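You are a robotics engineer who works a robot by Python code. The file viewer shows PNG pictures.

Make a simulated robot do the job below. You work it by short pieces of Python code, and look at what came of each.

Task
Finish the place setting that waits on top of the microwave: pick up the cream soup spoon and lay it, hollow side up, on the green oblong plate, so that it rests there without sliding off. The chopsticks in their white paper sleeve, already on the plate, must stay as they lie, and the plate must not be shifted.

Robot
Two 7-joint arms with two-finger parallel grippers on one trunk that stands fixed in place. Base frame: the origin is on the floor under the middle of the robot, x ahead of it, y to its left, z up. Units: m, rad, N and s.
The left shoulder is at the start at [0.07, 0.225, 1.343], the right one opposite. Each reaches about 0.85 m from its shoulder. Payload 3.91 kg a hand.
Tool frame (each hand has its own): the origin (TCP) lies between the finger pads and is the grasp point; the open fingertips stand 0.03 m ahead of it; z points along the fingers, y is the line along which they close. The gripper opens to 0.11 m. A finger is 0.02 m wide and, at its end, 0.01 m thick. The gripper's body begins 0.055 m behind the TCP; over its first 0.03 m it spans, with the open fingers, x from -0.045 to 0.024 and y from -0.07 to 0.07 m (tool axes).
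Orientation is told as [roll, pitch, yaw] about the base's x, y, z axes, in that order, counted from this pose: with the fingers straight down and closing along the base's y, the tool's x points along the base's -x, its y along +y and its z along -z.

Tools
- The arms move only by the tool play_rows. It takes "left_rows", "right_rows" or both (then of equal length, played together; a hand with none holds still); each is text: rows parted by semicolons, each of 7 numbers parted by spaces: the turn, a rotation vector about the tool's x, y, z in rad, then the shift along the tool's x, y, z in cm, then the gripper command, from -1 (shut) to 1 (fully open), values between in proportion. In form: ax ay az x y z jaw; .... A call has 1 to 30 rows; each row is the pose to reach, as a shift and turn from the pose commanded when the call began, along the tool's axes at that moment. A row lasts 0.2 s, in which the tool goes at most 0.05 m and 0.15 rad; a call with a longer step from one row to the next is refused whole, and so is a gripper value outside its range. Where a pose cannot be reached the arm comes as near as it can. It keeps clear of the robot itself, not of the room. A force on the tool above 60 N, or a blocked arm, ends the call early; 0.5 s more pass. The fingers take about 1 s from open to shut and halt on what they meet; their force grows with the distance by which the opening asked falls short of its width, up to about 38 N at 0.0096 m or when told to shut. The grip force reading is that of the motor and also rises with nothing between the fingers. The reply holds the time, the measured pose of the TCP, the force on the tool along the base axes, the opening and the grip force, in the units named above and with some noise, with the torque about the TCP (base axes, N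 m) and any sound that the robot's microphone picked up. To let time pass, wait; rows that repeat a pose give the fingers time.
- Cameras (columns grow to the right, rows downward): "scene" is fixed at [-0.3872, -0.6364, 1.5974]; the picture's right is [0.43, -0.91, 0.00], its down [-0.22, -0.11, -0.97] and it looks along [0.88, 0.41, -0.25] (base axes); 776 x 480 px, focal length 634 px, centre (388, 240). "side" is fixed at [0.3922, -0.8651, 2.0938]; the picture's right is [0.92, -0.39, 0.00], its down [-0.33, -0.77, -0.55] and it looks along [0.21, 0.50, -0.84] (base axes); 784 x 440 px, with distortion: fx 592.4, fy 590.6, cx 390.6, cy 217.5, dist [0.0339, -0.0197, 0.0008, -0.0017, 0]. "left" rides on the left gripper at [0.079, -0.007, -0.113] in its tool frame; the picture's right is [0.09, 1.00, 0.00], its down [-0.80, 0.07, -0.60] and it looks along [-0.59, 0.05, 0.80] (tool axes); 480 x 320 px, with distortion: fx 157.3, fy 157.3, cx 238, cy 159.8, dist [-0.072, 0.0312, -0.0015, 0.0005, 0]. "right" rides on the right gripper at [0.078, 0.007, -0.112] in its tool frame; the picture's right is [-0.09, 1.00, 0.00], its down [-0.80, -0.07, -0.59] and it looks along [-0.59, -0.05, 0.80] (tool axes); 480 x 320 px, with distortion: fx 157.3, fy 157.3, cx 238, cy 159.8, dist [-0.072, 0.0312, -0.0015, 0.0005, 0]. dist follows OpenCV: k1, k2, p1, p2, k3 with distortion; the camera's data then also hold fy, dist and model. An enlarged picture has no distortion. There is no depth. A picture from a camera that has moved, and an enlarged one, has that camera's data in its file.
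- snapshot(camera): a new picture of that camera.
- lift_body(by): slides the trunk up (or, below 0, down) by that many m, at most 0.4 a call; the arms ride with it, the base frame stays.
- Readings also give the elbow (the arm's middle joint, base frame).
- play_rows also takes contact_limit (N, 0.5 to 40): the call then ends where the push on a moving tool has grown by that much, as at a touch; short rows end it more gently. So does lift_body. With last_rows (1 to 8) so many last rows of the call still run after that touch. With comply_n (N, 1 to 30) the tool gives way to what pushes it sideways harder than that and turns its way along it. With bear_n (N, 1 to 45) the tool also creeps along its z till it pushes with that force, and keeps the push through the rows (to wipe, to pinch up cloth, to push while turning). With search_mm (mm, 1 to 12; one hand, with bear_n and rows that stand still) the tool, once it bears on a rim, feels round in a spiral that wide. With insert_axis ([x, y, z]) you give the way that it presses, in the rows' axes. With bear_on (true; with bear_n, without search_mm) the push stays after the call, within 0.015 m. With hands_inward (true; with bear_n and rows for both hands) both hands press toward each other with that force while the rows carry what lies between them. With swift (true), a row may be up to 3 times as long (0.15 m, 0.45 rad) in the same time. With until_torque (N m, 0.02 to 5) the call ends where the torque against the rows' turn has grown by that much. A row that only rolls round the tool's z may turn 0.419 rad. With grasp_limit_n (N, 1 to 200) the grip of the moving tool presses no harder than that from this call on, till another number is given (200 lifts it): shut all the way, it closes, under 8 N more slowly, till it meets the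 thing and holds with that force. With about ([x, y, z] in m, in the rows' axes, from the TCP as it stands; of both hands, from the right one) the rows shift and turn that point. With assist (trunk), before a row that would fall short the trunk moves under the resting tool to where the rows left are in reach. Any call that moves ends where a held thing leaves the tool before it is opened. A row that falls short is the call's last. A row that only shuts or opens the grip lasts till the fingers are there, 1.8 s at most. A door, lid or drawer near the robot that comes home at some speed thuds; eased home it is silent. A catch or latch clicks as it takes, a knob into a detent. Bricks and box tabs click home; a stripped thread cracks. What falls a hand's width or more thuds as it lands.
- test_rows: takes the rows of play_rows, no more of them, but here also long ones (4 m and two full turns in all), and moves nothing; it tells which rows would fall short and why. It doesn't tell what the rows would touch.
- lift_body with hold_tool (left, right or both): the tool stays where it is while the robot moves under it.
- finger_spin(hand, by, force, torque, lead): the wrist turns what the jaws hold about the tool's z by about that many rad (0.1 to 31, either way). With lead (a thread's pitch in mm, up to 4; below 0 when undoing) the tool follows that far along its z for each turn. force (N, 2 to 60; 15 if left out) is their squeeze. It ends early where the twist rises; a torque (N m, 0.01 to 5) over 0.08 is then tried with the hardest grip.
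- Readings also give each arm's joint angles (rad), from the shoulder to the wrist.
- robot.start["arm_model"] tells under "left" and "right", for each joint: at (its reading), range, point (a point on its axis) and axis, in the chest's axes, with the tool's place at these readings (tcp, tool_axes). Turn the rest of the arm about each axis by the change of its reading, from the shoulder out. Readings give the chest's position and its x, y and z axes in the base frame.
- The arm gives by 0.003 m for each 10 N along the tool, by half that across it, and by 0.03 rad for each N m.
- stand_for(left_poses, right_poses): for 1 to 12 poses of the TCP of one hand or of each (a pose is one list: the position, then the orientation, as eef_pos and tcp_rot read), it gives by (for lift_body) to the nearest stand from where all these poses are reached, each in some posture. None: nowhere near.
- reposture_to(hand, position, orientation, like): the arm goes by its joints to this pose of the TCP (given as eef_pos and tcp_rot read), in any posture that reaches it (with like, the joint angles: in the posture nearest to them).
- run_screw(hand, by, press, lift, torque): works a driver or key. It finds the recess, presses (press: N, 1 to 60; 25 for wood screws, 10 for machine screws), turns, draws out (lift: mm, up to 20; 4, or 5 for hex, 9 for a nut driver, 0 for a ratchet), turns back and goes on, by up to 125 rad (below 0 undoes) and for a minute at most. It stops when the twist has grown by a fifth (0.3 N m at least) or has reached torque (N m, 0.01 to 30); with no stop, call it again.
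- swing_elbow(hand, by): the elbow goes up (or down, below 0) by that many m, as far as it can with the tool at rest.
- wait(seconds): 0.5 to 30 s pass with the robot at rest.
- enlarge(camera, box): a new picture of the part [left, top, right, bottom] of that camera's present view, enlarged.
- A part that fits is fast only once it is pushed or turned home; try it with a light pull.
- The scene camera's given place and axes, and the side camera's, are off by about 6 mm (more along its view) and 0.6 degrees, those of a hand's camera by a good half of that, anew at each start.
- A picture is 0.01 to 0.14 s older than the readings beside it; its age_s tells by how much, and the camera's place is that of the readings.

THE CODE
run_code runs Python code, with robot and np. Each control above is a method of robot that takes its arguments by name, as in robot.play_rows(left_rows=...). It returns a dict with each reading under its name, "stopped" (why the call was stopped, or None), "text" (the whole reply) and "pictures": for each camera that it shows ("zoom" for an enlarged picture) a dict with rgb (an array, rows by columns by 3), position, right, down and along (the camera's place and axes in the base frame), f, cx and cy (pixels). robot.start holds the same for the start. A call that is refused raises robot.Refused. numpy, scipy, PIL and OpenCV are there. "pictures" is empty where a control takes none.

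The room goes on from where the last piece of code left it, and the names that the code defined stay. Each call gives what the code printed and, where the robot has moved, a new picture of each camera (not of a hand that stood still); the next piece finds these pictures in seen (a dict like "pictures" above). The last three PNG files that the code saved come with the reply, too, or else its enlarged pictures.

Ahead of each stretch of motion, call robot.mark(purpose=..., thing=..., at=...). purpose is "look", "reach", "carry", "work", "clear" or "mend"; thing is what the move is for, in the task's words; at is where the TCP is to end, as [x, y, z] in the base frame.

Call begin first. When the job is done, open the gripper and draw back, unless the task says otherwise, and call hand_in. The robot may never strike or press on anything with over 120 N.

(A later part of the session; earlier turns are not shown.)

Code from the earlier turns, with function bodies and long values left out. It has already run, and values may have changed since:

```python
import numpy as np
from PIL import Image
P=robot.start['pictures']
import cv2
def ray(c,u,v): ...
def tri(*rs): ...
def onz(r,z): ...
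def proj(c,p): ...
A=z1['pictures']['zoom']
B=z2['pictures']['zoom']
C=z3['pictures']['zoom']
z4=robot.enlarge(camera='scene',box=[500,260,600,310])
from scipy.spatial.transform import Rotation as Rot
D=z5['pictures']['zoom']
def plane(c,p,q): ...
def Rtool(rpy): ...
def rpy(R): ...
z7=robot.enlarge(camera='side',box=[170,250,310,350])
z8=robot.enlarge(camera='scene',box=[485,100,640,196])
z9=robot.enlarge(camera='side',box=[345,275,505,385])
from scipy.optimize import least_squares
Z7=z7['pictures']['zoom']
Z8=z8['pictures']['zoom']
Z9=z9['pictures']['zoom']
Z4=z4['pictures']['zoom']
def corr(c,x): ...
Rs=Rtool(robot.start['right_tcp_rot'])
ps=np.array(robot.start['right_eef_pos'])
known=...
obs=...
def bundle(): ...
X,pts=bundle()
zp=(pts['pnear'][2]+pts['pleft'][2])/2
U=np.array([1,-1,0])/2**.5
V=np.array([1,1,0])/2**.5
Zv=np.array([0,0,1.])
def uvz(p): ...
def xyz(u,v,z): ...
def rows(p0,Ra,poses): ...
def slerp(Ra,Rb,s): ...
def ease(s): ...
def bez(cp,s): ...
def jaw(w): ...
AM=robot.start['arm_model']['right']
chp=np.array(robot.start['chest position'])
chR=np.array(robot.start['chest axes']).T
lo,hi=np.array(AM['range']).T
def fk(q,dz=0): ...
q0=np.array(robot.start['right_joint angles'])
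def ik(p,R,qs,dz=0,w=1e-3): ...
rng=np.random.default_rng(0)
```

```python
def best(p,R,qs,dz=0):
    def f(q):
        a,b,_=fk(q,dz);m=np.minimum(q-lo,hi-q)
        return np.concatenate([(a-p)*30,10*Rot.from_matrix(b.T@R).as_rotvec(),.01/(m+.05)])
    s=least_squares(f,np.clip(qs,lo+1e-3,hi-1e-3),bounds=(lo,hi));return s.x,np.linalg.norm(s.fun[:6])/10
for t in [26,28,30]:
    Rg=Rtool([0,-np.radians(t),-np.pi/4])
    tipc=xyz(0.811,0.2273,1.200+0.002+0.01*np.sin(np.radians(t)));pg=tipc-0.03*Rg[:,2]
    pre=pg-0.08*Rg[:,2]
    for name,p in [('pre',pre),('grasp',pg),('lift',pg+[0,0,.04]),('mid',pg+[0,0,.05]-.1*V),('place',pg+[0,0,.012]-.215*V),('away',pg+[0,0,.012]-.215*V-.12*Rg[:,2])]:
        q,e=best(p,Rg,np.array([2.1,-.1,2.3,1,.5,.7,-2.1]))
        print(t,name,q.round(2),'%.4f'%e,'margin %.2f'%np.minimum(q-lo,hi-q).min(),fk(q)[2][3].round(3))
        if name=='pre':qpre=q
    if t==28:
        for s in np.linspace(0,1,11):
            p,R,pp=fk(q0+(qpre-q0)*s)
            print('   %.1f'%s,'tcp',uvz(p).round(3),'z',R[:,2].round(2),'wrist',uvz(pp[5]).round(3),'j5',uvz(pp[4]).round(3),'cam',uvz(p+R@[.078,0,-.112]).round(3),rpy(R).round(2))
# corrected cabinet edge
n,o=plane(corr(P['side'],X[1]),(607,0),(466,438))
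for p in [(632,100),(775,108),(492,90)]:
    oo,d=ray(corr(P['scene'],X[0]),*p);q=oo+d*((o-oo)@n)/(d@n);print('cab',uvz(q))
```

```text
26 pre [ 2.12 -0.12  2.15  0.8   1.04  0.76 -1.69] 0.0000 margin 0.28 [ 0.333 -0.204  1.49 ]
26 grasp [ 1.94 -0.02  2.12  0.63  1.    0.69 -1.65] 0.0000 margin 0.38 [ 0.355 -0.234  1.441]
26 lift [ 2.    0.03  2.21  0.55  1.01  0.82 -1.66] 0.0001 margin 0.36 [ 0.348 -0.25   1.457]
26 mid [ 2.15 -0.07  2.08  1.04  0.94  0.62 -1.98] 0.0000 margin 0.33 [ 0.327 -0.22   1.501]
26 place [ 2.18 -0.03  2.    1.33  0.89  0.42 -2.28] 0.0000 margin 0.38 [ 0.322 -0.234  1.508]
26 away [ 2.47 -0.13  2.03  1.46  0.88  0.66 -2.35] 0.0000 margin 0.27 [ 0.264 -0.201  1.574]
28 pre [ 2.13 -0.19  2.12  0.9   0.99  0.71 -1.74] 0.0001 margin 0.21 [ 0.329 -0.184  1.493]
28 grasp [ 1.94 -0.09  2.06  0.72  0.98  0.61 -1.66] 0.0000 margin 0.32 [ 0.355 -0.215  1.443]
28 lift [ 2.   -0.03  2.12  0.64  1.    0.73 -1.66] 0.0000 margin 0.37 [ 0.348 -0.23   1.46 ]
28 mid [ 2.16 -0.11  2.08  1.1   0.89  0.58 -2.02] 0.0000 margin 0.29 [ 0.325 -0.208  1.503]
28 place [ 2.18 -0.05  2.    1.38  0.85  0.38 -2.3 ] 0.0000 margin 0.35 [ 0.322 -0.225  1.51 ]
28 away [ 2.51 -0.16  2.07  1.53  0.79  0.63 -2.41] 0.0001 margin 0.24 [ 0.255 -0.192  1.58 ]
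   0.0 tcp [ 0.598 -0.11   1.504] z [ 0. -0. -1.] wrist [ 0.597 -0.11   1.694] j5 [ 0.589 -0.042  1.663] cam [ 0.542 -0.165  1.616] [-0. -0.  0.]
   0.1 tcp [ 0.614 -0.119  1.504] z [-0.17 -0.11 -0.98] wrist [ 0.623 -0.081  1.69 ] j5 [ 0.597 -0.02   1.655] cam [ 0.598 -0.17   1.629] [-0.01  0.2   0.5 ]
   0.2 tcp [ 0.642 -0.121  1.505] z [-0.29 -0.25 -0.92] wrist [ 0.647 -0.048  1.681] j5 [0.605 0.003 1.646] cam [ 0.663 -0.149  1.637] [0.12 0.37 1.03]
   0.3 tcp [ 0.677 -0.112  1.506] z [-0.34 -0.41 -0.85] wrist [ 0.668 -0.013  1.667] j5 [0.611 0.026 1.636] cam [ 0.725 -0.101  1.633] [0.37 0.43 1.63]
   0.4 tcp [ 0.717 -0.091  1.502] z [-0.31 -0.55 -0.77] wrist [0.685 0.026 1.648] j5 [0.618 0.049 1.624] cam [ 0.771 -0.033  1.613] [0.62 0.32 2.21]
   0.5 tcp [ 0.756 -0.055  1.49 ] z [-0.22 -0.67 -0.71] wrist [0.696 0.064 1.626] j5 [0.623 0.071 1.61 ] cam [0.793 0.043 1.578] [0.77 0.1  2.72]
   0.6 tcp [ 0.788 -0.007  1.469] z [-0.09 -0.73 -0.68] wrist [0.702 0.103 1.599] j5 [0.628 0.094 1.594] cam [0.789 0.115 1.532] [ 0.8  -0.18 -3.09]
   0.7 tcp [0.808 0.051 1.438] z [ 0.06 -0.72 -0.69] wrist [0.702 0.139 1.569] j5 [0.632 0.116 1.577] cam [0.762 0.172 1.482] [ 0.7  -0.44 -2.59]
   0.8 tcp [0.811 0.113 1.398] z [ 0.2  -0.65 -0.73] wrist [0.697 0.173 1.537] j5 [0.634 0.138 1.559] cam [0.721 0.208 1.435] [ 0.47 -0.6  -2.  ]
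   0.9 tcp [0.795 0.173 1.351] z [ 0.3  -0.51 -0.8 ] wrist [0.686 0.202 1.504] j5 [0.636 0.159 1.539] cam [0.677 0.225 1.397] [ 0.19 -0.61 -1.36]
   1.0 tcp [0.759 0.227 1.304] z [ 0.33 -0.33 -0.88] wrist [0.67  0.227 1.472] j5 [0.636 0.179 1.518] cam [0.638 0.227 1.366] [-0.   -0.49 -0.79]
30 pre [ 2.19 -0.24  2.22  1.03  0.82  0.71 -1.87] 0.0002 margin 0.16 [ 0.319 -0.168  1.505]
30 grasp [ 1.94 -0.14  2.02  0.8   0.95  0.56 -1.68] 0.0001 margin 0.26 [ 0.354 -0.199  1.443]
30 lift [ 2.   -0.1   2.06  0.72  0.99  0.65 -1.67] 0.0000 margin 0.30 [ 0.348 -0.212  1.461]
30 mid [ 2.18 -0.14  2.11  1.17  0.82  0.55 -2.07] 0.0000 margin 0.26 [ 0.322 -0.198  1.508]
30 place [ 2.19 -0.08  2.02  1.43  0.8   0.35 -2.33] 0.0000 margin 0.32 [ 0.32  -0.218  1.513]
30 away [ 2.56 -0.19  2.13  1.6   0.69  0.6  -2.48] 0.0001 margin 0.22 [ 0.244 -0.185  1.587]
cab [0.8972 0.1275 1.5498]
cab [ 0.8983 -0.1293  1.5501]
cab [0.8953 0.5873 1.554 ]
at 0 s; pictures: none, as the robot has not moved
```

```python
for t in [26,28]:
    Rg=Rtool([0,np.radians(t),3*np.pi/4])
    tipc=xyz(0.811,0.2273,1.200+0.002+0.01*np.sin(np.radians(t)));pg=tipc-0.03*Rg[:,2]
    pre=pg-0.07*Rg[:,2]
    print(Rg[:,2])
    for name,p in [('pre',pre),('grasp',pg),('lift',pg+[0,0,.04]),('mid',pg+[0,0,.05]-.1*V),('place',pg+[0,0,.012]-.215*V),('away',pg+[0,0,.012]-.215*V-.12*Rg[:,2])]:
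        q,e=best(p,Rg,np.array([2.1,-.1,2.3,1,.5,.7,1.1]))
        print(t,name,q.round(2),'%.4f'%e,'margin %.2f'%np.minimum(q-lo,hi-q).min(),fk(q)[2][3].round(3))
        if name=='pre':qpre=q
    if t==26:
      q2,e=ik(pre,Rg,np.array([2.3,-.05,2.4,.95,.6,.9,1.1]));print(q2,e)
      for qq in (qpre,q2):
        for s in np.linspace(0,1,11):
            p,R,pp=fk(q0+(qq-q0)*s)
            print('   %.1f'%s,'tcp',uvz(p).round(3),'z',uvz(R[:,2]).round(2),'wrist',uvz(pp[5]).round(3),'j5',uvz(pp[4]).round(3),'cam',uvz(p+R@[.078,0,-.112]).round(3),rpy(R).round(2))
        N=24
        path=[(*fk(q0+(qq-q0)*k/N)[:2],0) for k in range(1,N+1)]
        extra=[(pg,Rg,jaw(.04)),(pg+[0,0,.04],Rg,-1),(pg+[0,0,.05]-.1*V,Rg,-1),(pg+[0,0,.012]-.215*V,Rg,-1)]
        print(robot.test_rows(right_rows=rows(ps,Rs,path+extra))['text'])
```

```text
[ 0.31   -0.31   -0.8988]
26 pre [ 2.1  -0.11  2.15  0.79  1.03  0.75  1.45] 0.0000 margin 0.29 [ 0.336 -0.206  1.485]
26 grasp [ 1.94 -0.03  2.12  0.64  0.99  0.69  1.48] 0.0000 margin 0.38 [ 0.355 -0.233  1.442]
26 lift [2.   0.03 2.21 0.56 1.   0.83 1.47] 0.0001 margin 0.35 [ 0.348 -0.249  1.457]
26 mid [ 2.16 -0.07  2.1   1.05  0.93  0.62  1.15] 0.0000 margin 0.33 [ 0.326 -0.22   1.503]
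26 place [ 2.21 -0.02  2.04  1.34  0.84  0.45  0.83] 0.0000 margin 0.39 [ 0.318 -0.237  1.515]
26 away [ 2.5  -0.13  2.07  1.47  0.83  0.68  0.76] 0.0000 margin 0.28 [ 0.258 -0.204  1.578]
[ 2.2245 -0.1023  2.4478  0.9526  0.6116  0.8851  1.092 ] 6.449350539321204e-08
   0.0 tcp [ 0.598 -0.11   1.504] z [ 0. -0. -1.] wrist [ 0.597 -0.11   1.694] j5 [ 0.589 -0.042  1.663] cam [ 0.542 -0.165  1.616] [-0. -0.  0.]
   0.1 tcp [ 0.617 -0.118  1.503] z [-0.05 -0.19 -0.98] wrist [ 0.626 -0.081  1.69 ] j5 [ 0.599 -0.02   1.655] cam [ 0.579 -0.159  1.628] [-0.07  0.19  0.18]
   0.2 tcp [ 0.647 -0.119  1.504] z [-0.03 -0.37 -0.93] wrist [ 0.652 -0.048  1.68 ] j5 [0.609 0.003 1.646] cam [ 0.62  -0.144  1.636] [-0.13  0.36  0.36]
   0.3 tcp [ 0.684 -0.11   1.504] z [ 0.05 -0.52 -0.86] wrist [ 0.675 -0.012  1.666] j5 [0.618 0.025 1.635] cam [ 0.664 -0.118  1.638] [-0.16  0.52  0.57]
   0.4 tcp [ 0.725 -0.087  1.498] z [ 0.17 -0.6  -0.78] wrist [0.694 0.027 1.647] j5 [0.626 0.048 1.623] cam [ 0.707 -0.082  1.634] [-0.16  0.65  0.8 ]
   0.5 tcp [ 0.765 -0.051  1.486] z [ 0.31 -0.61 -0.73] wrist [0.707 0.066 1.624] j5 [0.633 0.071 1.609] cam [ 0.746 -0.037  1.62 ] [-0.13  0.75  1.06]
   0.6 tcp [ 0.798 -0.002  1.463] z [ 0.44 -0.56 -0.7 ] wrist [0.714 0.105 1.596] j5 [0.64  0.093 1.593] cam [0.778 0.015 1.597] [-0.07  0.79  1.36]
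   0.7 tcp [0.818 0.056 1.431] z [ 0.54 -0.45 -0.71] wrist [0.715 0.141 1.566] j5 [0.645 0.115 1.575] cam [0.799 0.071 1.566] [-0.    0.78  1.66]
   0.8 tcp [0.82  0.117 1.39 ] z [ 0.58 -0.3  -0.75] wrist [0.709 0.175 1.533] j5 [0.649 0.136 1.556] cam [0.809 0.127 1.526] [0.04 0.72 1.93]
   0.9 tcp [0.803 0.176 1.344] z [ 0.55 -0.15 -0.82] wrist [0.699 0.204 1.5  ] j5 [0.653 0.157 1.535] cam [0.805 0.18  1.48 ] [0.04 0.6  2.16]
   1.0 tcp [0.767 0.227 1.296] z [ 0.44 -0.   -0.9 ] wrist [0.684 0.227 1.467] j5 [0.654 0.176 1.514] cam [0.788 0.227 1.431] [0.   0.45 2.36]
every row is in reach
   0.0 tcp [ 0.598 -0.11   1.504] z [ 0. -0. -1.] wrist [ 0.597 -0.11   1.694] j5 [ 0.589 -0.042  1.663] cam [ 0.542 -0.165  1.616] [-0. -0.  0.]
   0.1 tcp [ 0.614 -0.11   1.497] z [-0.05 -0.16 -0.99] wrist [ 0.624 -0.08   1.684] j5 [ 0.599 -0.018  1.652] cam [ 0.577 -0.157  1.62 ] [-0.04  0.16  0.2 ]
   0.2 tcp [ 0.638 -0.106  1.49 ] z [-0.06 -0.3  -0.95] wrist [ 0.648 -0.048  1.671] j5 [0.607 0.006 1.639] cam [ 0.617 -0.141  1.62 ] [-0.06  0.31  0.41]
   0.3 tcp [ 0.668 -0.094  1.481] z [-0.01 -0.43 -0.9 ] wrist [ 0.67  -0.013  1.653] j5 [0.615 0.03  1.625] cam [ 0.658 -0.116  1.616] [-0.06  0.44  0.63]
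   0.4 tcp [ 0.702 -0.073  1.47 ] z [ 0.08 -0.51 -0.86] wrist [0.687 0.023 1.632] j5 [0.622 0.053 1.61 ] cam [ 0.699 -0.083  1.606] [-0.03  0.54  0.88]
   0.5 tcp [ 0.736 -0.041  1.453] z [ 0.19 -0.54 -0.82] wrist [0.699 0.061 1.609] j5 [0.627 0.075 1.594] cam [ 0.736 -0.041  1.589] [0.01 0.61 1.14]
   0.6 tcp [0.765 0.    1.43 ] z [ 0.31 -0.51 -0.8 ] wrist [0.706 0.098 1.582] j5 [0.632 0.097 1.576] cam [0.767 0.007 1.566] [0.05 0.64 1.41]
   0.7 tcp [0.786 0.051 1.402] z [ 0.41 -0.44 -0.8 ] wrist [0.708 0.134 1.554] j5 [0.635 0.118 1.558] cam [0.789 0.061 1.538] [0.09 0.63 1.68]
   0.8 tcp [0.794 0.108 1.369] z [ 0.47 -0.31 -0.82] wrist [0.705 0.168 1.525] j5 [0.637 0.138 1.539] cam [0.801 0.117 1.505] [0.09 0.6  1.93]
   0.9 tcp [0.789 0.168 1.333] z [ 0.48 -0.16 -0.86] wrist [0.697 0.199 1.496] j5 [0.639 0.157 1.519] cam [0.8   0.173 1.468] [0.06 0.53 2.16]
   1.0 tcp [0.767 0.227 1.296] z [ 0.44  0.   -0.9 ] wrist [0.684 0.227 1.467] j5 [0.639 0.176 1.498] cam [0.788 0.227 1.431] [-0.    0.45  2.36]
every row is in reach
[ 0.332  -0.332  -0.8829]
28 pre [ 2.11 -0.18  2.12  0.89  0.98  0.7   1.4 ] 0.0001 margin 0.22 [ 0.332 -0.186  1.488]
28 grasp [ 1.94 -0.09  2.07  0.72  0.97  0.62  1.47] 0.0000 margin 0.31 [ 0.355 -0.215  1.444]
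28 lift [ 2.   -0.04  2.13  0.65  1.    0.73  1.47] 0.0000 margin 0.37 [ 0.348 -0.23   1.46 ]
28 mid [ 2.17 -0.11  2.1   1.11  0.87  0.59  1.11] 0.0000 margin 0.29 [ 0.324 -0.208  1.506]
28 place [ 2.22 -0.04  2.05  1.39  0.8   0.41  0.8 ] 0.0000 margin 0.36 [ 0.316 -0.229  1.517]
28 away [ 2.54 -0.15  2.11  1.54  0.74  0.65  0.7 ] 0.0001 margin 0.25 [ 0.249 -0.195  1.584]
at 0 s; pictures: scene, side
```

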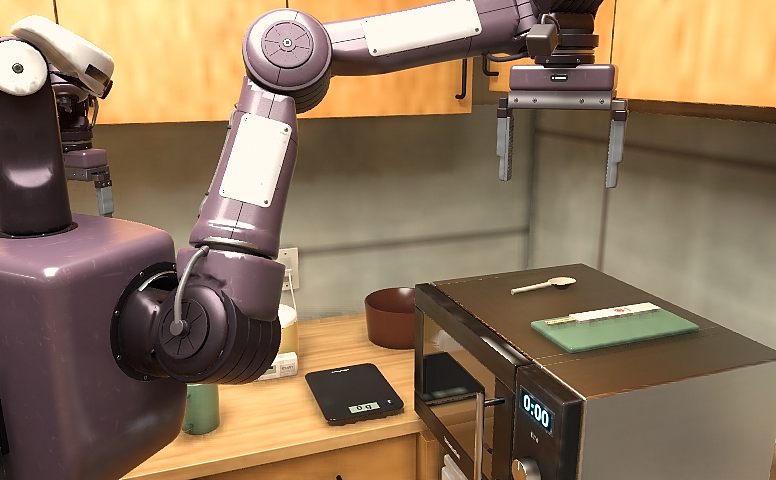

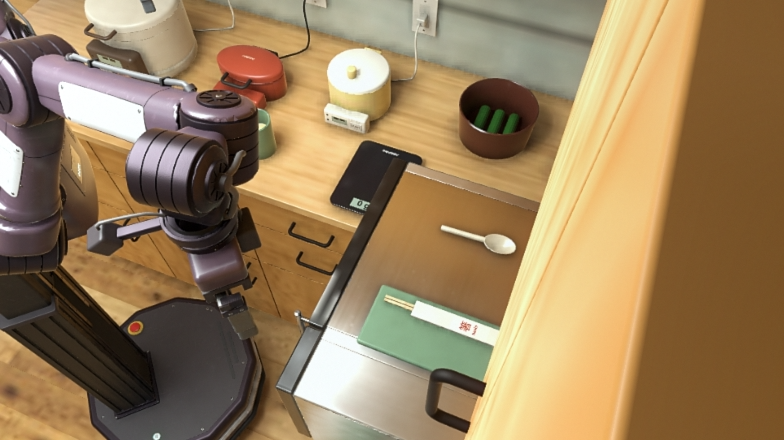

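```python
t=26
Rg=Rtool([0,np.radians(t),3*np.pi/4])
tipc=xyz(0.811,0.2273,1.200+0.002+0.01*np.sin(np.radians(t)));pg=tipc-0.03*Rg[:,2]
pre=pg-0.06*Rg[:,2]
q2,e=ik(pre,Rg,np.array([2.3,-.05,2.4,.95,.6,.9,1.1]));print(q2,e)
def trap(N,a=3):
    w=np.minimum(1,np.minimum(np.arange(1,N+1),np.arange(N,0,-1))/(a+1));return np.cumsum(w)/w.sum()
off=ps-fk(q0)[0]
path=[]
for s in trap(23):
    p,R,_=fk(q0+(q2-q0)*s);path.append((p+off*(1-s),R,1+(jaw(.036)-1)*s))
path[-1]=(pre,Rg,jaw(.036))
pp=[(ps,Rs,1)]+path
print(max(np.linalg.norm(a[0]-b[0]) for a,b in zip(pp,pp[1:])),max(Rot.from_matrix(a[1].T@b[1]).magnitude() for a,b in zip(pp,pp[1:])))
extra=[(pg,Rg,jaw(.04)),(pg+[0,0,.04],Rg,-1),(pg+[0,0,.05]-.1*V,Rg,-1),(pg+[0,0,.012]-.215*V,Rg,-1)]
tt=robot.test_rows(right_rows=rows(ps,Rs,path+extra))['text'];print(tt)
if 'every row' in tt:
    robot.mark(purpose='reach',thing='cream soup spoon',at=[float(a) for a in pre])
    r=robot.play_rows(right_rows=rows(ps,Rs,path));print(r['text']);print(pre,rpy(Rg))
```

```text
[ 2.2035 -0.0941  2.4473  0.9411  0.6042  0.8743  1.0894] 9.168639520883769e-08
0.036066662723065454 0.1309480119607208
every row is in reach
t: 5.7
left_eef_pos: [0.3434, 0.2949, 1.371]
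left_tcp_rot: [0.0, 0.001, 0.0]
left_force: [-0.2, 0.7, 0.0]
left_torque: [-0.02, 0.03, 0.02]
left_grip_width: 0.1099
left_gripper_force: 0.1
left_joint angles: [0.159, 2.555, 0.377, 2.042, -1.429, 1.098, 2.251]
left_elbow: [0.0489, 0.3872, 1.5974]
right_eef_pos: [0.7057, -0.3845, 1.2887]
right_tcp_rot: [-0.002, 0.45, 2.352]
right_force: [-0.4, -0.8, 0.4]
right_torque: [0.03, -0.04, 0.02]
right_grip_width: 0.0359
right_gripper_force: 0.0
right_joint angles: [2.271, -0.08, 2.574, 1.014, 0.401, 0.902, 0.923]
right_elbow: [0.3099, -0.2117, 1.5226]
right joints allow a turn about the tool's z of: [1.92, -4.887]
trunk travel left (down, up): [-0.838, 0.102]
chest position: [0.0048, -0.0008, 1.3433]
chest axes: [[1.0, 0.0, -0.0039], [0.0, 1.0, -0.0003], [0.0039, 0.0003, 1.0]]
[ 0.7063 -0.3848  1.2873] [0.     0.4538 2.3562]
at 6 s; pictures: scene, right, side
```

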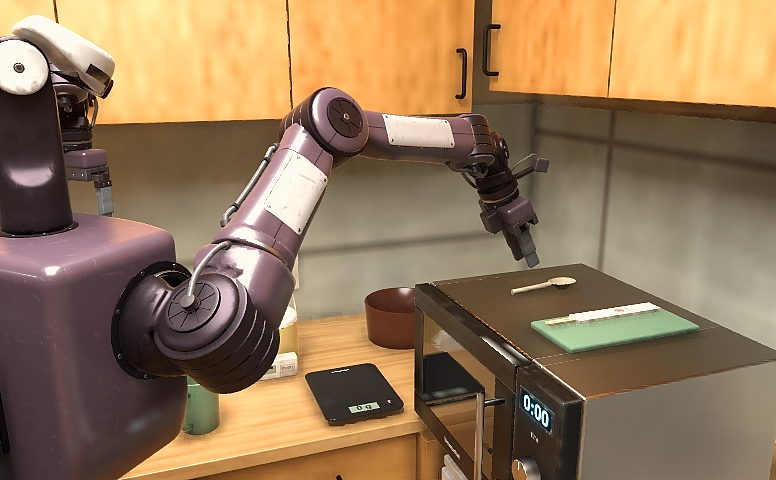

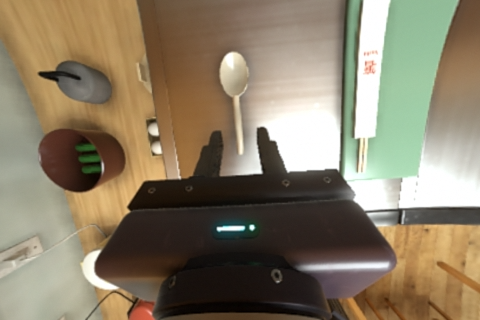

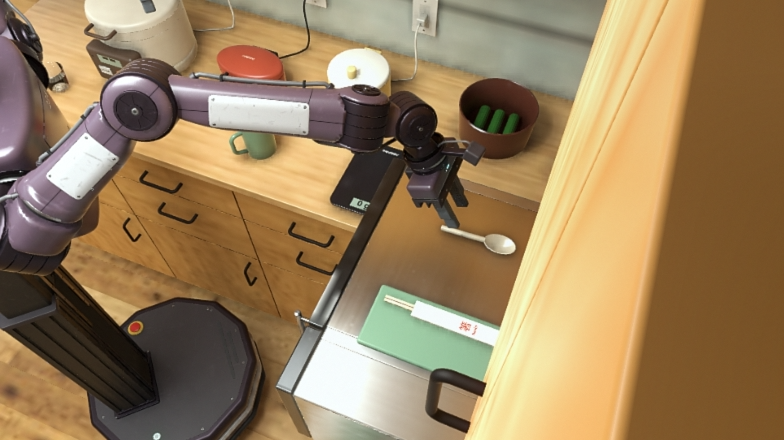

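```python
E=robot.enlarge(camera='right',box=[150,40,330,165])['pictures']['zoom']
F=robot.enlarge(camera='scene',box=[485,235,595,303])['pictures']['zoom']
G=robot.enlarge(camera='side',box=[405,190,525,260])['pictures']['zoom']
H=robot.enlarge(camera='right',box=[325,110,440,190])['pictures']['zoom']
p1=np.array(r['right_eef_pos']);R1=Rtool(r['right_tcp_rot'])
for nm,c,i in [('E',E,2),('F',F,0),('G',G,1),('H',H,2)]:
    cc=corr(c,X[i]);print(nm,c['f'])
    for n in (['hend','join','bowlc'] if nm!='H' else ['pnear','pleft','ch1','ch2','sl1','sl2']):print('  ',n,proj(cc,pts[n]).round(1))
    if nm!='H':
      for sy in(1,-1):
        for sx in (1,-1):
            print('  ',sx,sy,[proj(cc,p1+R1@np.array([sx*0.01,sy*yy,0.03])).round(1) for yy in (.018,.028)])
im=np.concatenate([cv2.resize(E['rgb'],None,fx=2,fy=2,interpolation=cv2.INTER_CUBIC),cv2.resize(H['rgb'],None,fx=2,fy=2,interpolation=cv2.INTER_CUBIC)],0)
Image.fromarray(im).save('EH.png');Image.fromarray(F['rgb']).save('F.png');Image.fromarray(G['rgb']).save('G.png')
```

```text
E 387.8
   hend [252.1 293.8]
   join [240.6 147.8]
   bowlc [236.9  90.2]
   1 1 [array([289.5, 220.5]), array([314.4, 218.4])]
   -1 1 [array([289.8, 263.1]), array([312.9, 261.3])]
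   1 -1 [array([201.6, 227.7]), array([177.6, 229.7])]
   -1 -1 [array([208. , 269.3]), array([185.6, 271. ])]
F 4475.9
   hend [192.4 403.9]
   join [455.2 346.1]
   bowlc [543.5 324. ]
   1 1 [array([373.2, 189.4]), array([395. , 200.4])]
   -1 1 [array([309.3, 229.6]), array([330.8, 240.9])]
   1 -1 [array([297.3, 151.6]), array([277. , 141.4])]
   -1 -1 [array([235.1, 190.5]), array([215.2, 180. ])]
G 3737.7
   hend [244.1 236.8]
   join [515.8 314.6]
   bowlc [611.1 341.3]
   1 1 [array([374.7, 216.1]), array([362.5, 245.8])]
   -1 1 [array([307. , 212.3]), array([294.5, 241.7])]
   1 -1 [array([417.7, 111.4]), array([429.4,  83. ])]
   -1 -1 [array([350.7, 108.8]), array([362.6,  80.7])]
H 604.6
   pnear [405.7 268.3]
   pleft [108.1 287.6]
   ch1 [182.1 255.1]
   ch2 [198. 254.]
   sl1 [163.5 115.4]
   sl2 [247.5 108.4]
at 6 s; pictures: EH.png, F.png, G.png
```

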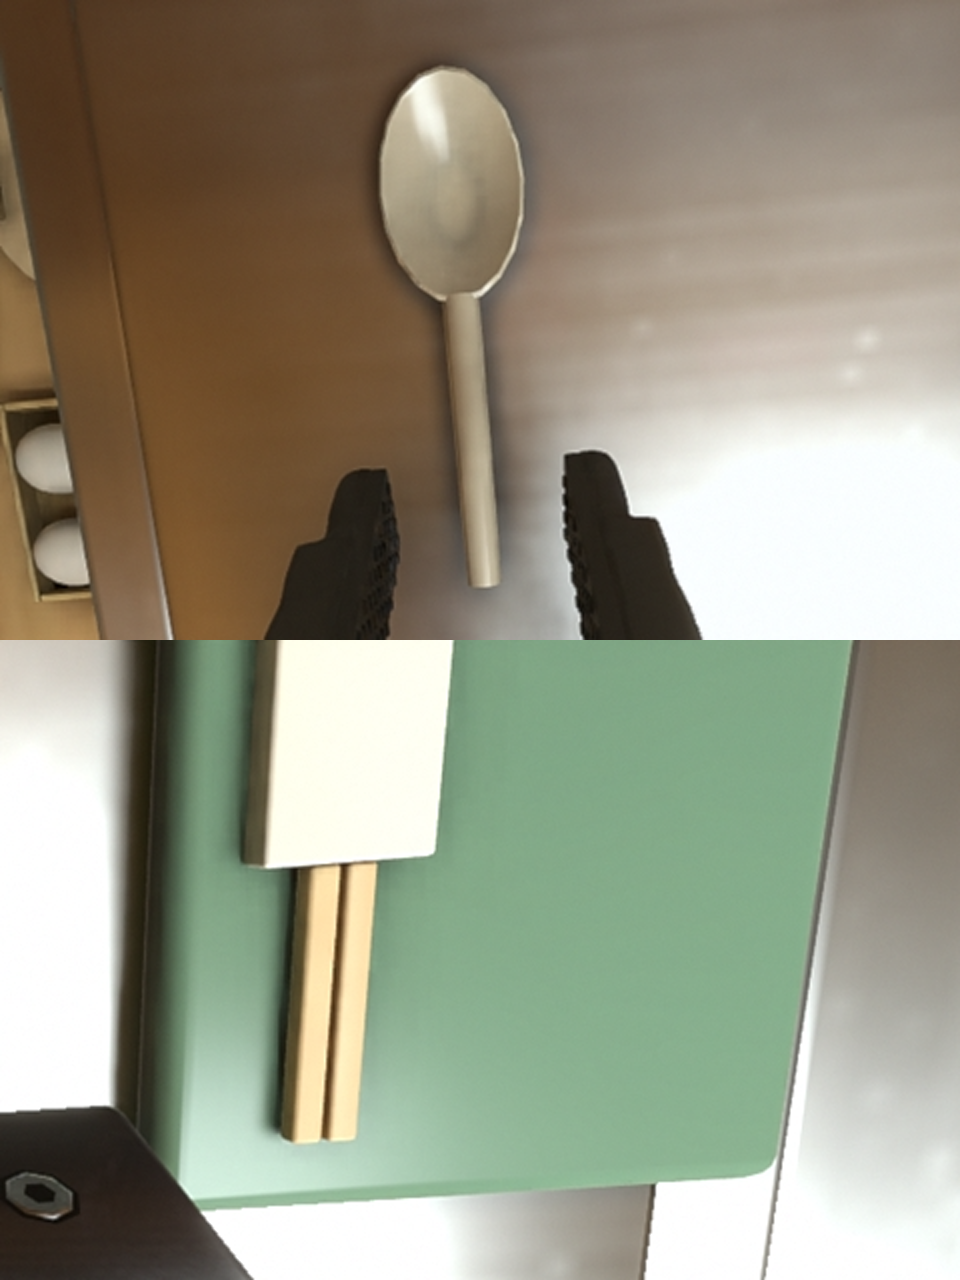

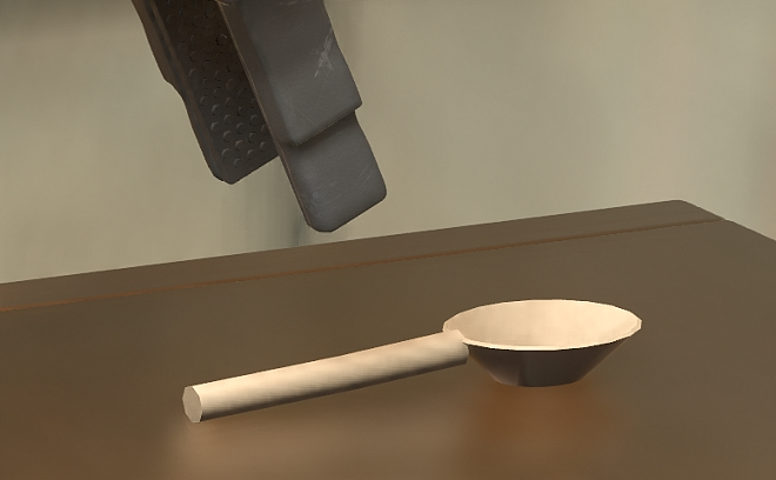

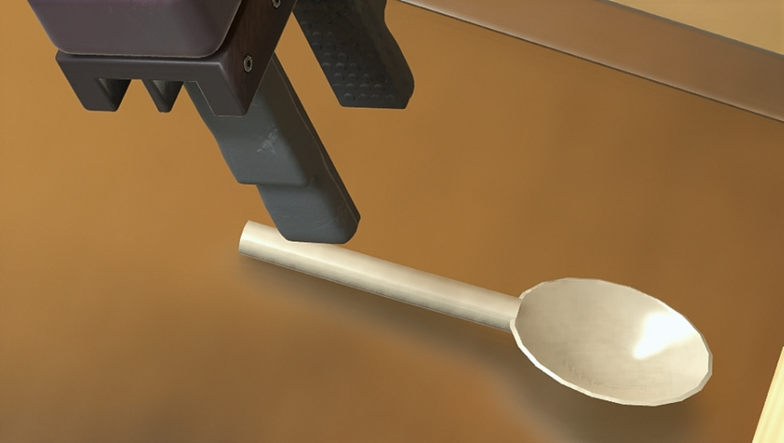

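```python
T=lambda *a:p1+R1@np.array(a)
known+=[(2,E,(282.5,227),T(.01,.0183,.03)),(2,E,(193.5,234.5),T(.01,-.0183,.03)),
 (0,F,(229,186),T(-.01,-.0183,.03)),(0,F,(322,237),T(-.01,.028,.03)),(0,F,(390,196),T(.01,.028,.03)),
 (1,G,(341,106),T(-.01,-.0183,.03)),(1,G,(406,109),T(.01,-.0183,.03)),(1,G,(361,217),T(.01,.0183,.03))]
obs['hend'].append((2,E,(242,292)));obs['join'].append((2,E,(230.5,149)));obs['bowlc'].append((2,E,(226,92)))
for n,uv in dict(sl1=(133,112.5),sl2=(218,107),ch1=(154,250),ch2=(171,249.5),pnear=(386,266)).items():obs[n].append((2,H,uv))
X,pts=bundle()
for n in pts:print(n,uvz(pts[n]))
cE=corr(E,X[2])
for n,uv in [('hend',(242,292)),('join',(230.5,149)),('bowlc',(226,92))]:print(n,uvz(onz(ray(cE,*uv),pts[n][2])))
print('tip',uvz(onz(ray(cE,222,33),pts['bowlc'][2])),'w',uvz(onz(ray(cE,190,92),pts['bowlc'][2])),uvz(onz(ray(cE,262,90),pts['bowlc'][2])))
print('hw',uvz(onz(ray(cE,227,220),1.21)),uvz(onz(ray(cE,245,220),1.21)))
# heights in the vertical plane of the spoon
vs=uvz(pts['join'])[1]
def onv(r,v): o,d=r;return o+d*(v-o@V)/(d@V)
cF=corr(F,X[0])
for n,uv,dv in [('end bottom',(194,422),0),('end top',(190,386),0),('bowl bottom',(540,387),-.008),('mid top',(370,346),0),('mid bot',(374,384),0)]:print(n,uvz(onv(ray(cF,*uv),vs+dv)))
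```

```text
cost 23.106872703222272 
 [[-0.0034 -0.0003 -0.0014 -0.0109 -0.0001  0.0096]
 [-0.0004 -0.001   0.0032  0.012   0.0002  0.0048]
 [ 0.0004  0.0002 -0.0076 -0.0078 -0.0104  0.0024]]
hend [ 0.6982 -0.3721  1.2044] [0.0009 0.0007 0.0012]
join [ 0.7539 -0.4282  1.2104] [0.0009 0.0007 0.0012]
bowlc [ 0.7728 -0.4476  1.2133] [0.001  0.0007 0.0012]
pnear [ 0.4824 -0.513   1.2084] [0.0008 0.0007 0.001 ]
pleft [ 0.5569 -0.4396  1.2084] [0.0011 0.0008 0.0013]
ch1 [ 0.5532 -0.4624  1.2154] [0.0007 0.0006 0.001 ]
ch2 [ 0.5488 -0.4664  1.2151] [0.0007 0.0006 0.001 ]
sl1 [ 0.5957 -0.4903  1.2161] [0.0007 0.0006 0.001 ]
sl2 [ 0.5763 -0.5094  1.2162] [0.0008 0.0006 0.001 ]
seam [ 0.4484 -0.4672  1.1976] [0.001  0.0008 0.0015]
hend [0.7568 0.2306 1.2044]
join [0.8358 0.2303 1.2104]
bowlc [0.863  0.23   1.2133]
pnear [ 0.7039 -0.0216  1.2084]
pleft [0.7047 0.083  1.2084]
ch1 [0.7182 0.0642 1.2154]
ch2 [0.7179 0.0583 1.2151]
sl1 [0.7679 0.0746 1.2161]
sl2 [0.7677 0.0473 1.2162]
seam [ 0.6475 -0.0133  1.1976]
hend [0.7565 0.2309 1.2044]
join [0.8356 0.2304 1.2104]
bowlc [0.863  0.2301 1.2133]
tip [0.8904 0.2297 1.2133] w [0.8649 0.2488 1.2133] [0.862  0.2116 1.2133]
hw [0.7986 0.2357 1.21  ] [0.7977 0.2257 1.21  ]
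end bottom [0.7578 0.2303 1.1994]
end top [0.7561 0.2303 1.2095]
bowl bottom [0.8579 0.2223 1.1987]
mid top [0.8099 0.2303 1.2137]
mid bot [0.8118 0.2303 1.2029]
at 6 s; pictures: none, as the robot has not moved
```

```python
tipc=xyz(0.817,0.2304,1.2048);pg=tipc-0.03*Rg[:,2]
path=[(bez([p1,pg-0.03*Rg[:,2],pg],s),slerp(R1,Rg,s),jaw(.036+(.028-.036)*min(1,s*1.5))) for s in trap(10,2)]
print(robot.test_rows(right_rows=rows(p1,R1,path))['text'])
robot.mark(purpose='reach',thing='cream soup spoon',at=[float(a) for a in pg])
r=robot.play_rows(right_rows=rows(p1,R1,path),contact_limit=4);print(r['text'],pg)
E=robot.enlarge(camera='right',box=[150,40,330,165])['pictures']['zoom']
F=robot.enlarge(camera='scene',box=[490,240,600,308])['pictures']['zoom']
G=robot.enlarge(camera='side',box=[415,195,535,265])['pictures']['zoom']
```

```text
every row is in reach
t: 9.0
left_eef_pos: [0.3433, 0.2947, 1.3713]
left_tcp_rot: [0.0, 0.001, 0.0]
left_force: [0.0, 0.9, -0.1]
left_torque: [-0.03, 0.03, 0.01]
left_grip_width: 0.1099
left_gripper_force: 0.1
left_joint angles: [0.161, 2.555, 0.377, 2.042, -1.429, 1.098, 2.25]
left_elbow: [0.0489, 0.3872, 1.5974]
right_eef_pos: [0.7321, -0.4043, 1.2317]
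right_tcp_rot: [0.005, 0.457, 2.363]
right_force: [0.5, 0.8, 0.5]
right_torque: [-0.06, -0.01, 0.0]
right_grip_width: 0.03
right_gripper_force: 0.1
right_joint angles: [2.026, -0.033, 2.354, 0.773, 0.702, 0.801, 1.206]
right_elbow: [0.3463, -0.2301, 1.4619]
right joints allow a turn about the tool's z of: [1.92, -4.712]
trunk travel left (down, up): [-0.838, 0.102]
chest position: [0.0049, -0.001, 1.3432]
chest axes: [[1.0, 0.0, -0.004], [0.0, 1.0, -0.0002], [0.004, 0.0002, 1.0]] [ 0.7313 -0.4055  1.2318]
at 9 s; pictures: scene, right, side, 037_zoom.png, 038_zoom.png, 039_zoom.png
```

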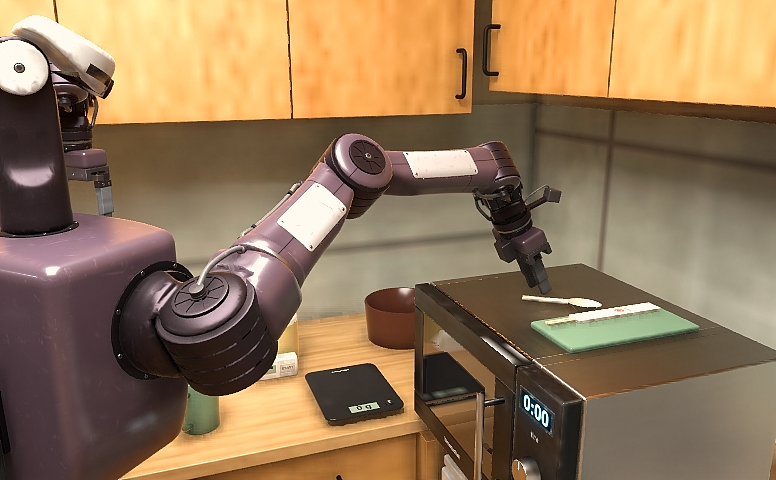

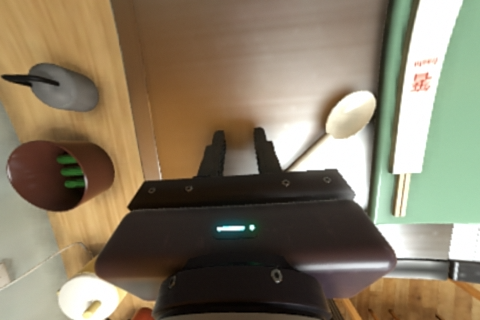

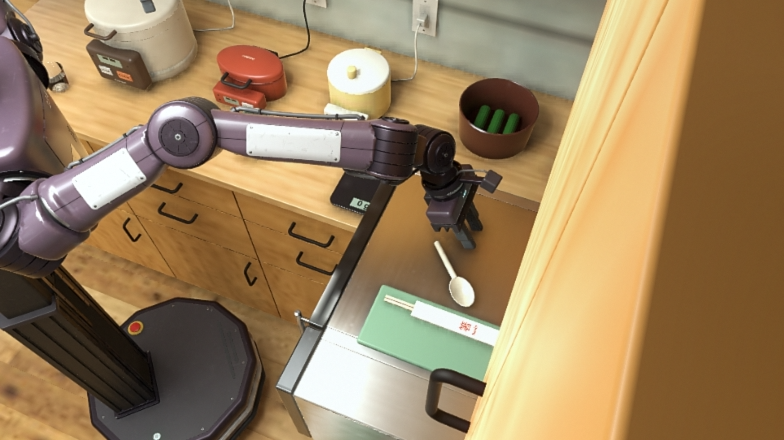

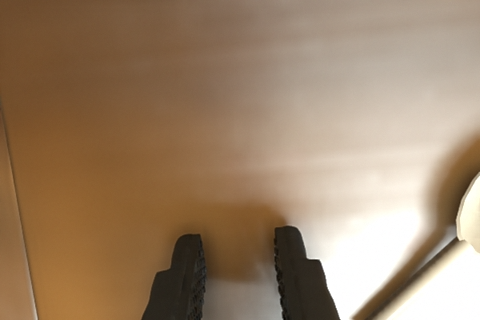

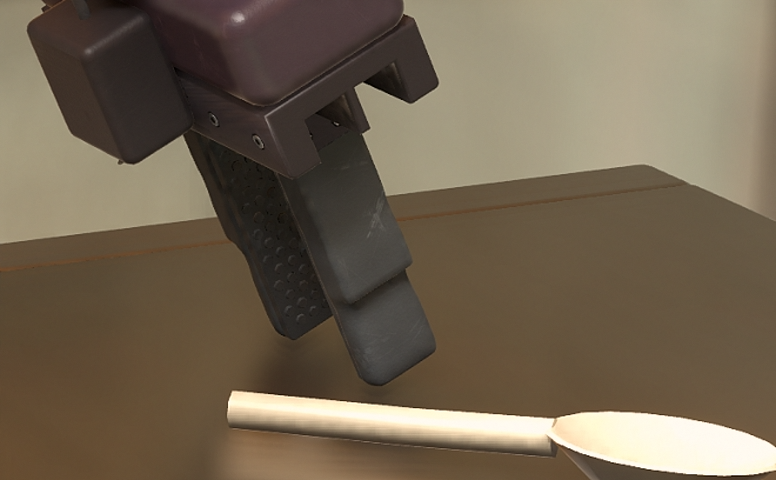

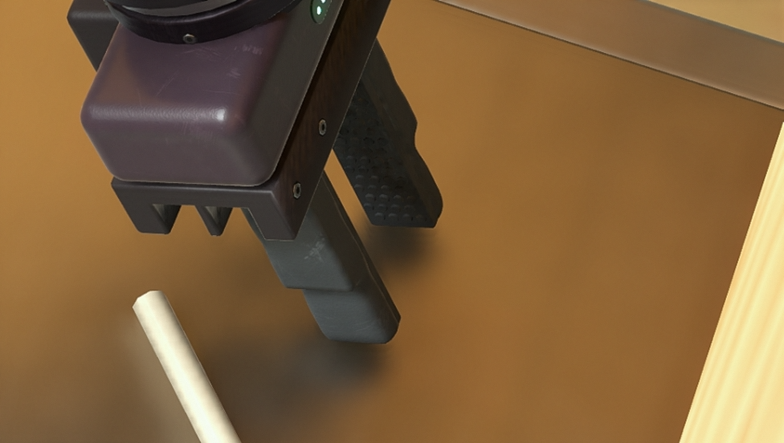

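```python
p2=np.array(r['right_eef_pos']);R2=Rtool(r['right_tcp_rot'])
Fg,Gg,Eg=F,G,E
E2=robot.enlarge(camera='right',box=[250,70,430,230])['pictures']['zoom']
F2=robot.enlarge(camera='scene',box=[505,260,625,334])['pictures']['zoom']
G2=robot.enlarge(camera='side',box=[385,220,535,320])['pictures']['zoom']
Image.fromarray(cv2.resize(E2['rgb'],None,fx=2,fy=2,interpolation=cv2.INTER_CUBIC)).save('E2.png');Image.fromarray(F2['rgb']).save('F2.png');Image.fromarray(G2['rgb']).save('G2.png')
for nm,c,i,k in [('E',E2,2,2),('F',F2,0,1),('G',G2,1,1)]:
    print(nm,{n:(proj(corr(c,X[i]),pts[n])*k).round(0) for n in ['pleft','ch1','ch2','sl1','sl2']})
```

```text
E {'pleft': array([623., 627.]), 'ch1': array([721., 595.]), 'ch2': array([743., 594.]), 'sl1': array([704., 423.]), 'sl2': array([818., 417.])}
F {'pleft': array([173., 409.]), 'ch1': array([265., 402.]), 'ch2': array([278., 412.]), 'sl1': array([413., 357.]), 'sl2': array([480., 395.])}
G {'pleft': array([ 51., 290.]), 'ch1': array([ 65., 335.]), 'ch2': array([ 59., 349.]), 'sl1': array([202., 356.]), 'sl2': array([174., 419.])}
at 9 s; pictures: E2.png, F2.png, G2.png
```

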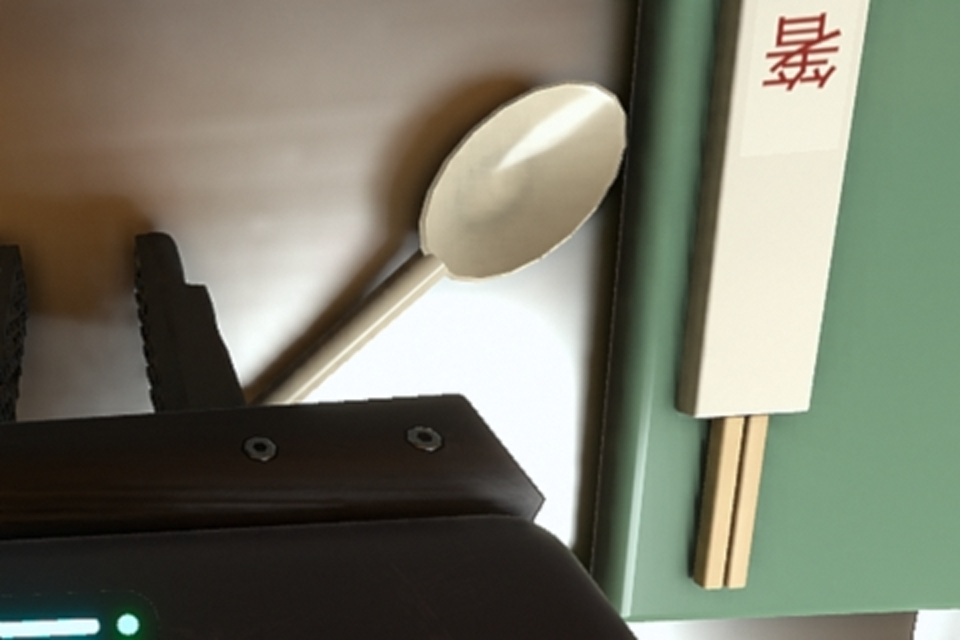

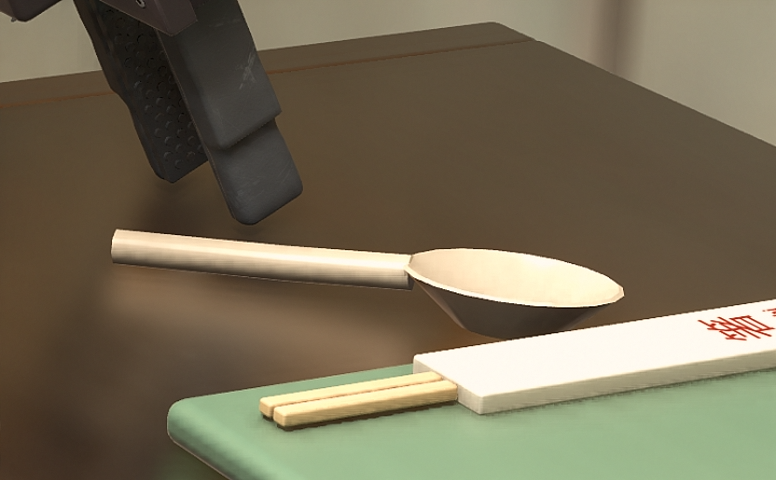

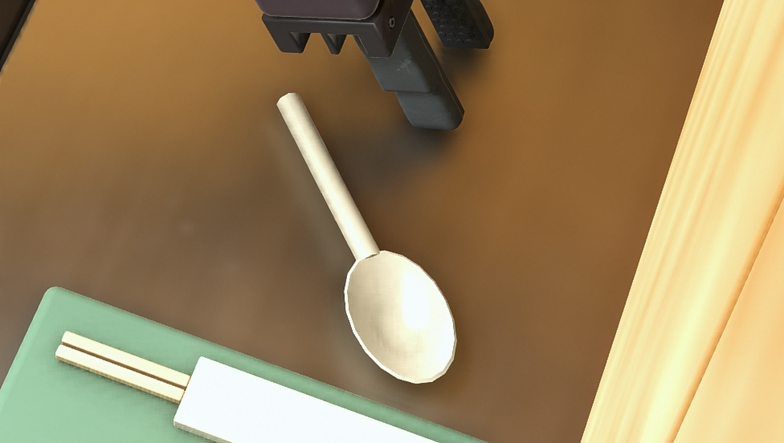

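```python
cF,cG,cE=corr(F2,X[0]),corr(G2,X[1]),corr(E2,X[2])
he,e1=tri(ray(cF,117,246),ray(cG,287,100))
jo,e2=tri(ray(cF,412,272),ray(cG,369,257),ray(cE,216,130))
bc,e3=tri(ray(cF,514.5,277),ray(cG,400.5,316.5),ray(cE,261.5,90.5))
for p,e in((he,e1),(jo,e2),(bc,e3)):print(p,uvz(p),np.round(e,4))
d=bc-he;ang=np.arctan2(d[1],d[0]);print(np.degrees(ang),np.degrees(np.arctan2(*(jo-he)[[1,0]])),np.linalg.norm(jo-he))
dh=np.array([np.cos(ang),np.sin(ang),0])
def plan(t):
    Rn=Rtool([0,np.radians(t),ang+np.pi])
    tipn=jo-0.020*dh;tipn[2]=1.2004+0.01*np.sin(np.radians(t))
    Rp=Rtool([0,np.radians(t),3*np.pi/4]);tipp=xyz(0.812,0.012,tipn[2]+.011)
    return Rn,tipn,Rp,tipp
tip2=p2+.03*R2[:,2]
qn=np.array(r['right_joint angles'])
for t in [10,15,20,26]:
    Rn,tipn,Rp,tipp=plan(t)
    path=[]
    for s in trap(14,2):
        R=slerp(R2,Rn,ease(np.clip((s-.1)/.7,0,1)));tp=bez([tip2,tip2+[0,0,.06]-.025*U,tipn-.07*Rn[:,2],tipn],s)
        path.append((tp-.03*R[:,2],R,jaw(.034)))
    ex=[(tipn-.03*Rn[:,2]+[0,0,.045],Rn,-1),(tipp-.03*Rp[:,2]+[0,0,.035],Rp,-1),(tipp-.03*Rp[:,2],Rp,-1)]
    q,e=best(path[-1][0],Rn,qn)
    print(t,q.round(2),round(e,4),robot.test_rows(right_rows=rows(p2,R2,path+ex))['text'])
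G3=robot.enlarge(camera='side',box=[385,220,535,320])['pictures']['zoom']
```

```text
[ 0.6756 -0.3976  1.2048] [0.7589 0.1966 1.2048] [0.0002 0.0002]
[ 0.6739 -0.4762  1.2094] [0.8133 0.1398 1.2094] [0.001  0.0019 0.0012]
[ 0.6727 -0.5033  1.2121] [0.8316 0.1197 1.2121] [0.0005 0.0012 0.001 ]
-91.61246881735804 -91.23735832442877 0.07878583585571663
10 [2.   0.24 2.57 0.55 0.91 1.24 2.05] 0.0516 right hand would fall short: row 7, 8, 9, 10, 11, 12, 13, 14, 15, 16 (row 7: joint 3 at its end (1 is at the shoulder); short by 0.002 m and 0.07 rad; another posture of the arm reaches the last pose; with assist the robot looks for a place from which the rows are in reach)
15 [1.98 0.21 2.56 0.53 0.81 1.29 2.  ] 0.019 right hand would fall short: row 8, 9, 10, 11, 12, 13, 14, 15 (row 8: joint 3 at its end (1 is at the shoulder); short by 0.002 m and 0.07 rad; another posture of the arm reaches the last pose; with assist the robot looks for a place from which the rows are in reach)
20 [1.96 0.17 2.5  0.51 0.8  1.28 2.01] 0.0021 every row is in reach
26 [1.94 0.09 2.36 0.55 0.85 1.22 2.09] 0.0002 every row is in reach
at 9 s; pictures: scene, side, 048_zoom.png
```

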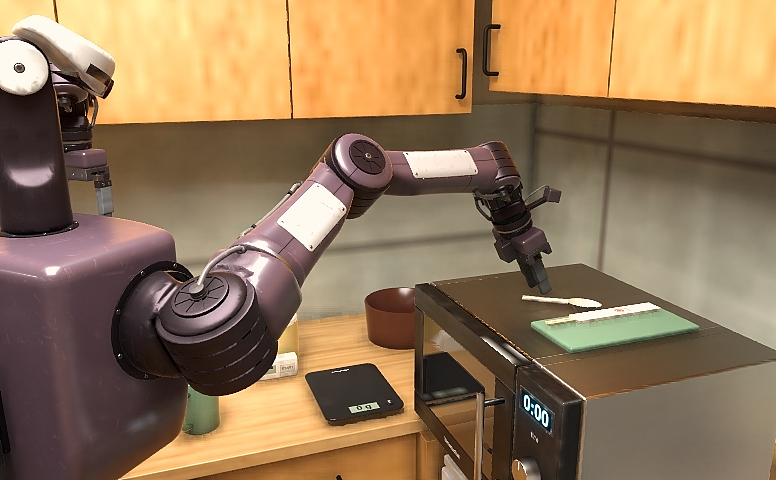

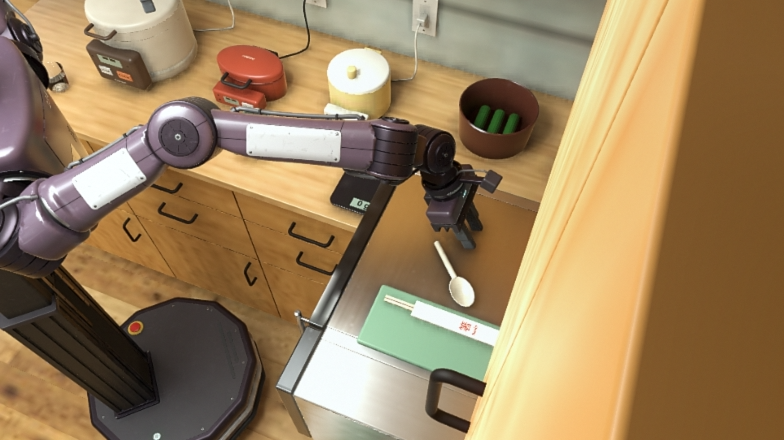

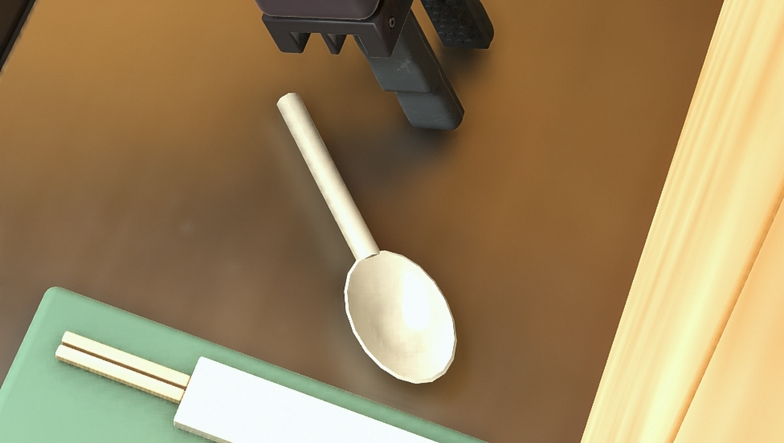

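```python
Rn,tipn,Rp,tipp=plan(26)
above=tipn-.025*Rn[:,2]
def arc(s):
    R=slerp(R2,Rn,ease(np.clip((s-.05)/.9,0,1)));tp=bez([tip2,tip2+[0,0,.05]-.015*U,above-.035*Rn[:,2],above],s)
    return tp-.03*R[:,2],R,jaw(.030+.006*min(1,2*s))
def segd(p,a,b):
    s=np.clip((p-a)@(b-a)/((b-a)@(b-a)),0,1);return np.linalg.norm(p-a-s*(b-a))
cl=[]
for s in np.linspace(0,1,41):
    p,R,j=arc(s);w=(j+1)*.11/4
    cl.append(min(segd(p+R@[x,sy*(w+y),.03],he,jo)-.005 for x in(-.01,0,.01) for y in(0,.005,.01) for sy in(1,-1)))
print('least clearance',min(cl))
path=[arc(s) for s in trap(13,2)]
pp=[(p2,R2,1)]+path
print(max(np.linalg.norm(a[0]-b[0]) for a,b in zip(pp,pp[1:])),max(Rot.from_matrix(a[1].T@b[1]).magnitude() for a,b in zip(pp,pp[1:])))
tt=robot.test_rows(right_rows=rows(p2,R2,path))['text'];print(tt)
if 'every row' in tt and min(cl)>.008:
    robot.mark(purpose='mend',thing='cream soup spoon',at=[float(a) for a in path[-1][0]])
    r=robot.play_rows(right_rows=rows(p2,R2,path));print(r['text'],path[-1][0],rpy(Rn))
    E=robot.enlarge(camera='right',box=[150,40,330,165])['pictures']['zoom']
    print([proj(corr(E,X[2]),p).round(1) for p in (he,jo,bc)])
```

```text
least clearance 0.01871816504557756
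0.011580350124763019 0.1235427994619512
every row is in reach
t: 11.9
left_eef_pos: [0.3434, 0.2946, 1.3711]
left_tcp_rot: [0.0, 0.001, 0.0]
left_force: [-0.1, -0.7, 0.2]
left_torque: [0.0, 0.02, 0.0]
left_grip_width: 0.1099
left_gripper_force: 0.1
left_joint angles: [0.161, 2.555, 0.377, 2.042, -1.429, 1.1, 2.25]
left_elbow: [0.0489, 0.3872, 1.5974]
right_eef_pos: [0.6726, -0.4323, 1.2545]
right_tcp_rot: [-0.005, 0.45, 1.543]
right_force: [0.6, 0.0, -1.0]
right_torque: [0.0, -0.01, 0.02]
right_grip_width: 0.0363
right_gripper_force: 0.1
right_joint angles: [2.082, -0.014, 2.463, 0.785, 0.482, 1.223, 1.747]
right_elbow: [0.3419, -0.236, 1.4757]
right joints allow a turn about the tool's z of: [1.396, -5.411]
trunk travel left (down, up): [-0.838, 0.102]
chest position: [0.0049, -0.001, 1.3431]
chest axes: [[1.0, 0.0, -0.004], [0.0, 1.0, -0.0001], [0.004, 0.0001, 1.0]] [ 0.6752 -0.4321  1.2542] [0.     0.4538 1.5427]
[array([248.1, 344.3]), array([233.8, 184.5]), array([229.5, 120.2])]
at 12 s; pictures: scene, right, side, 052_zoom.png
```

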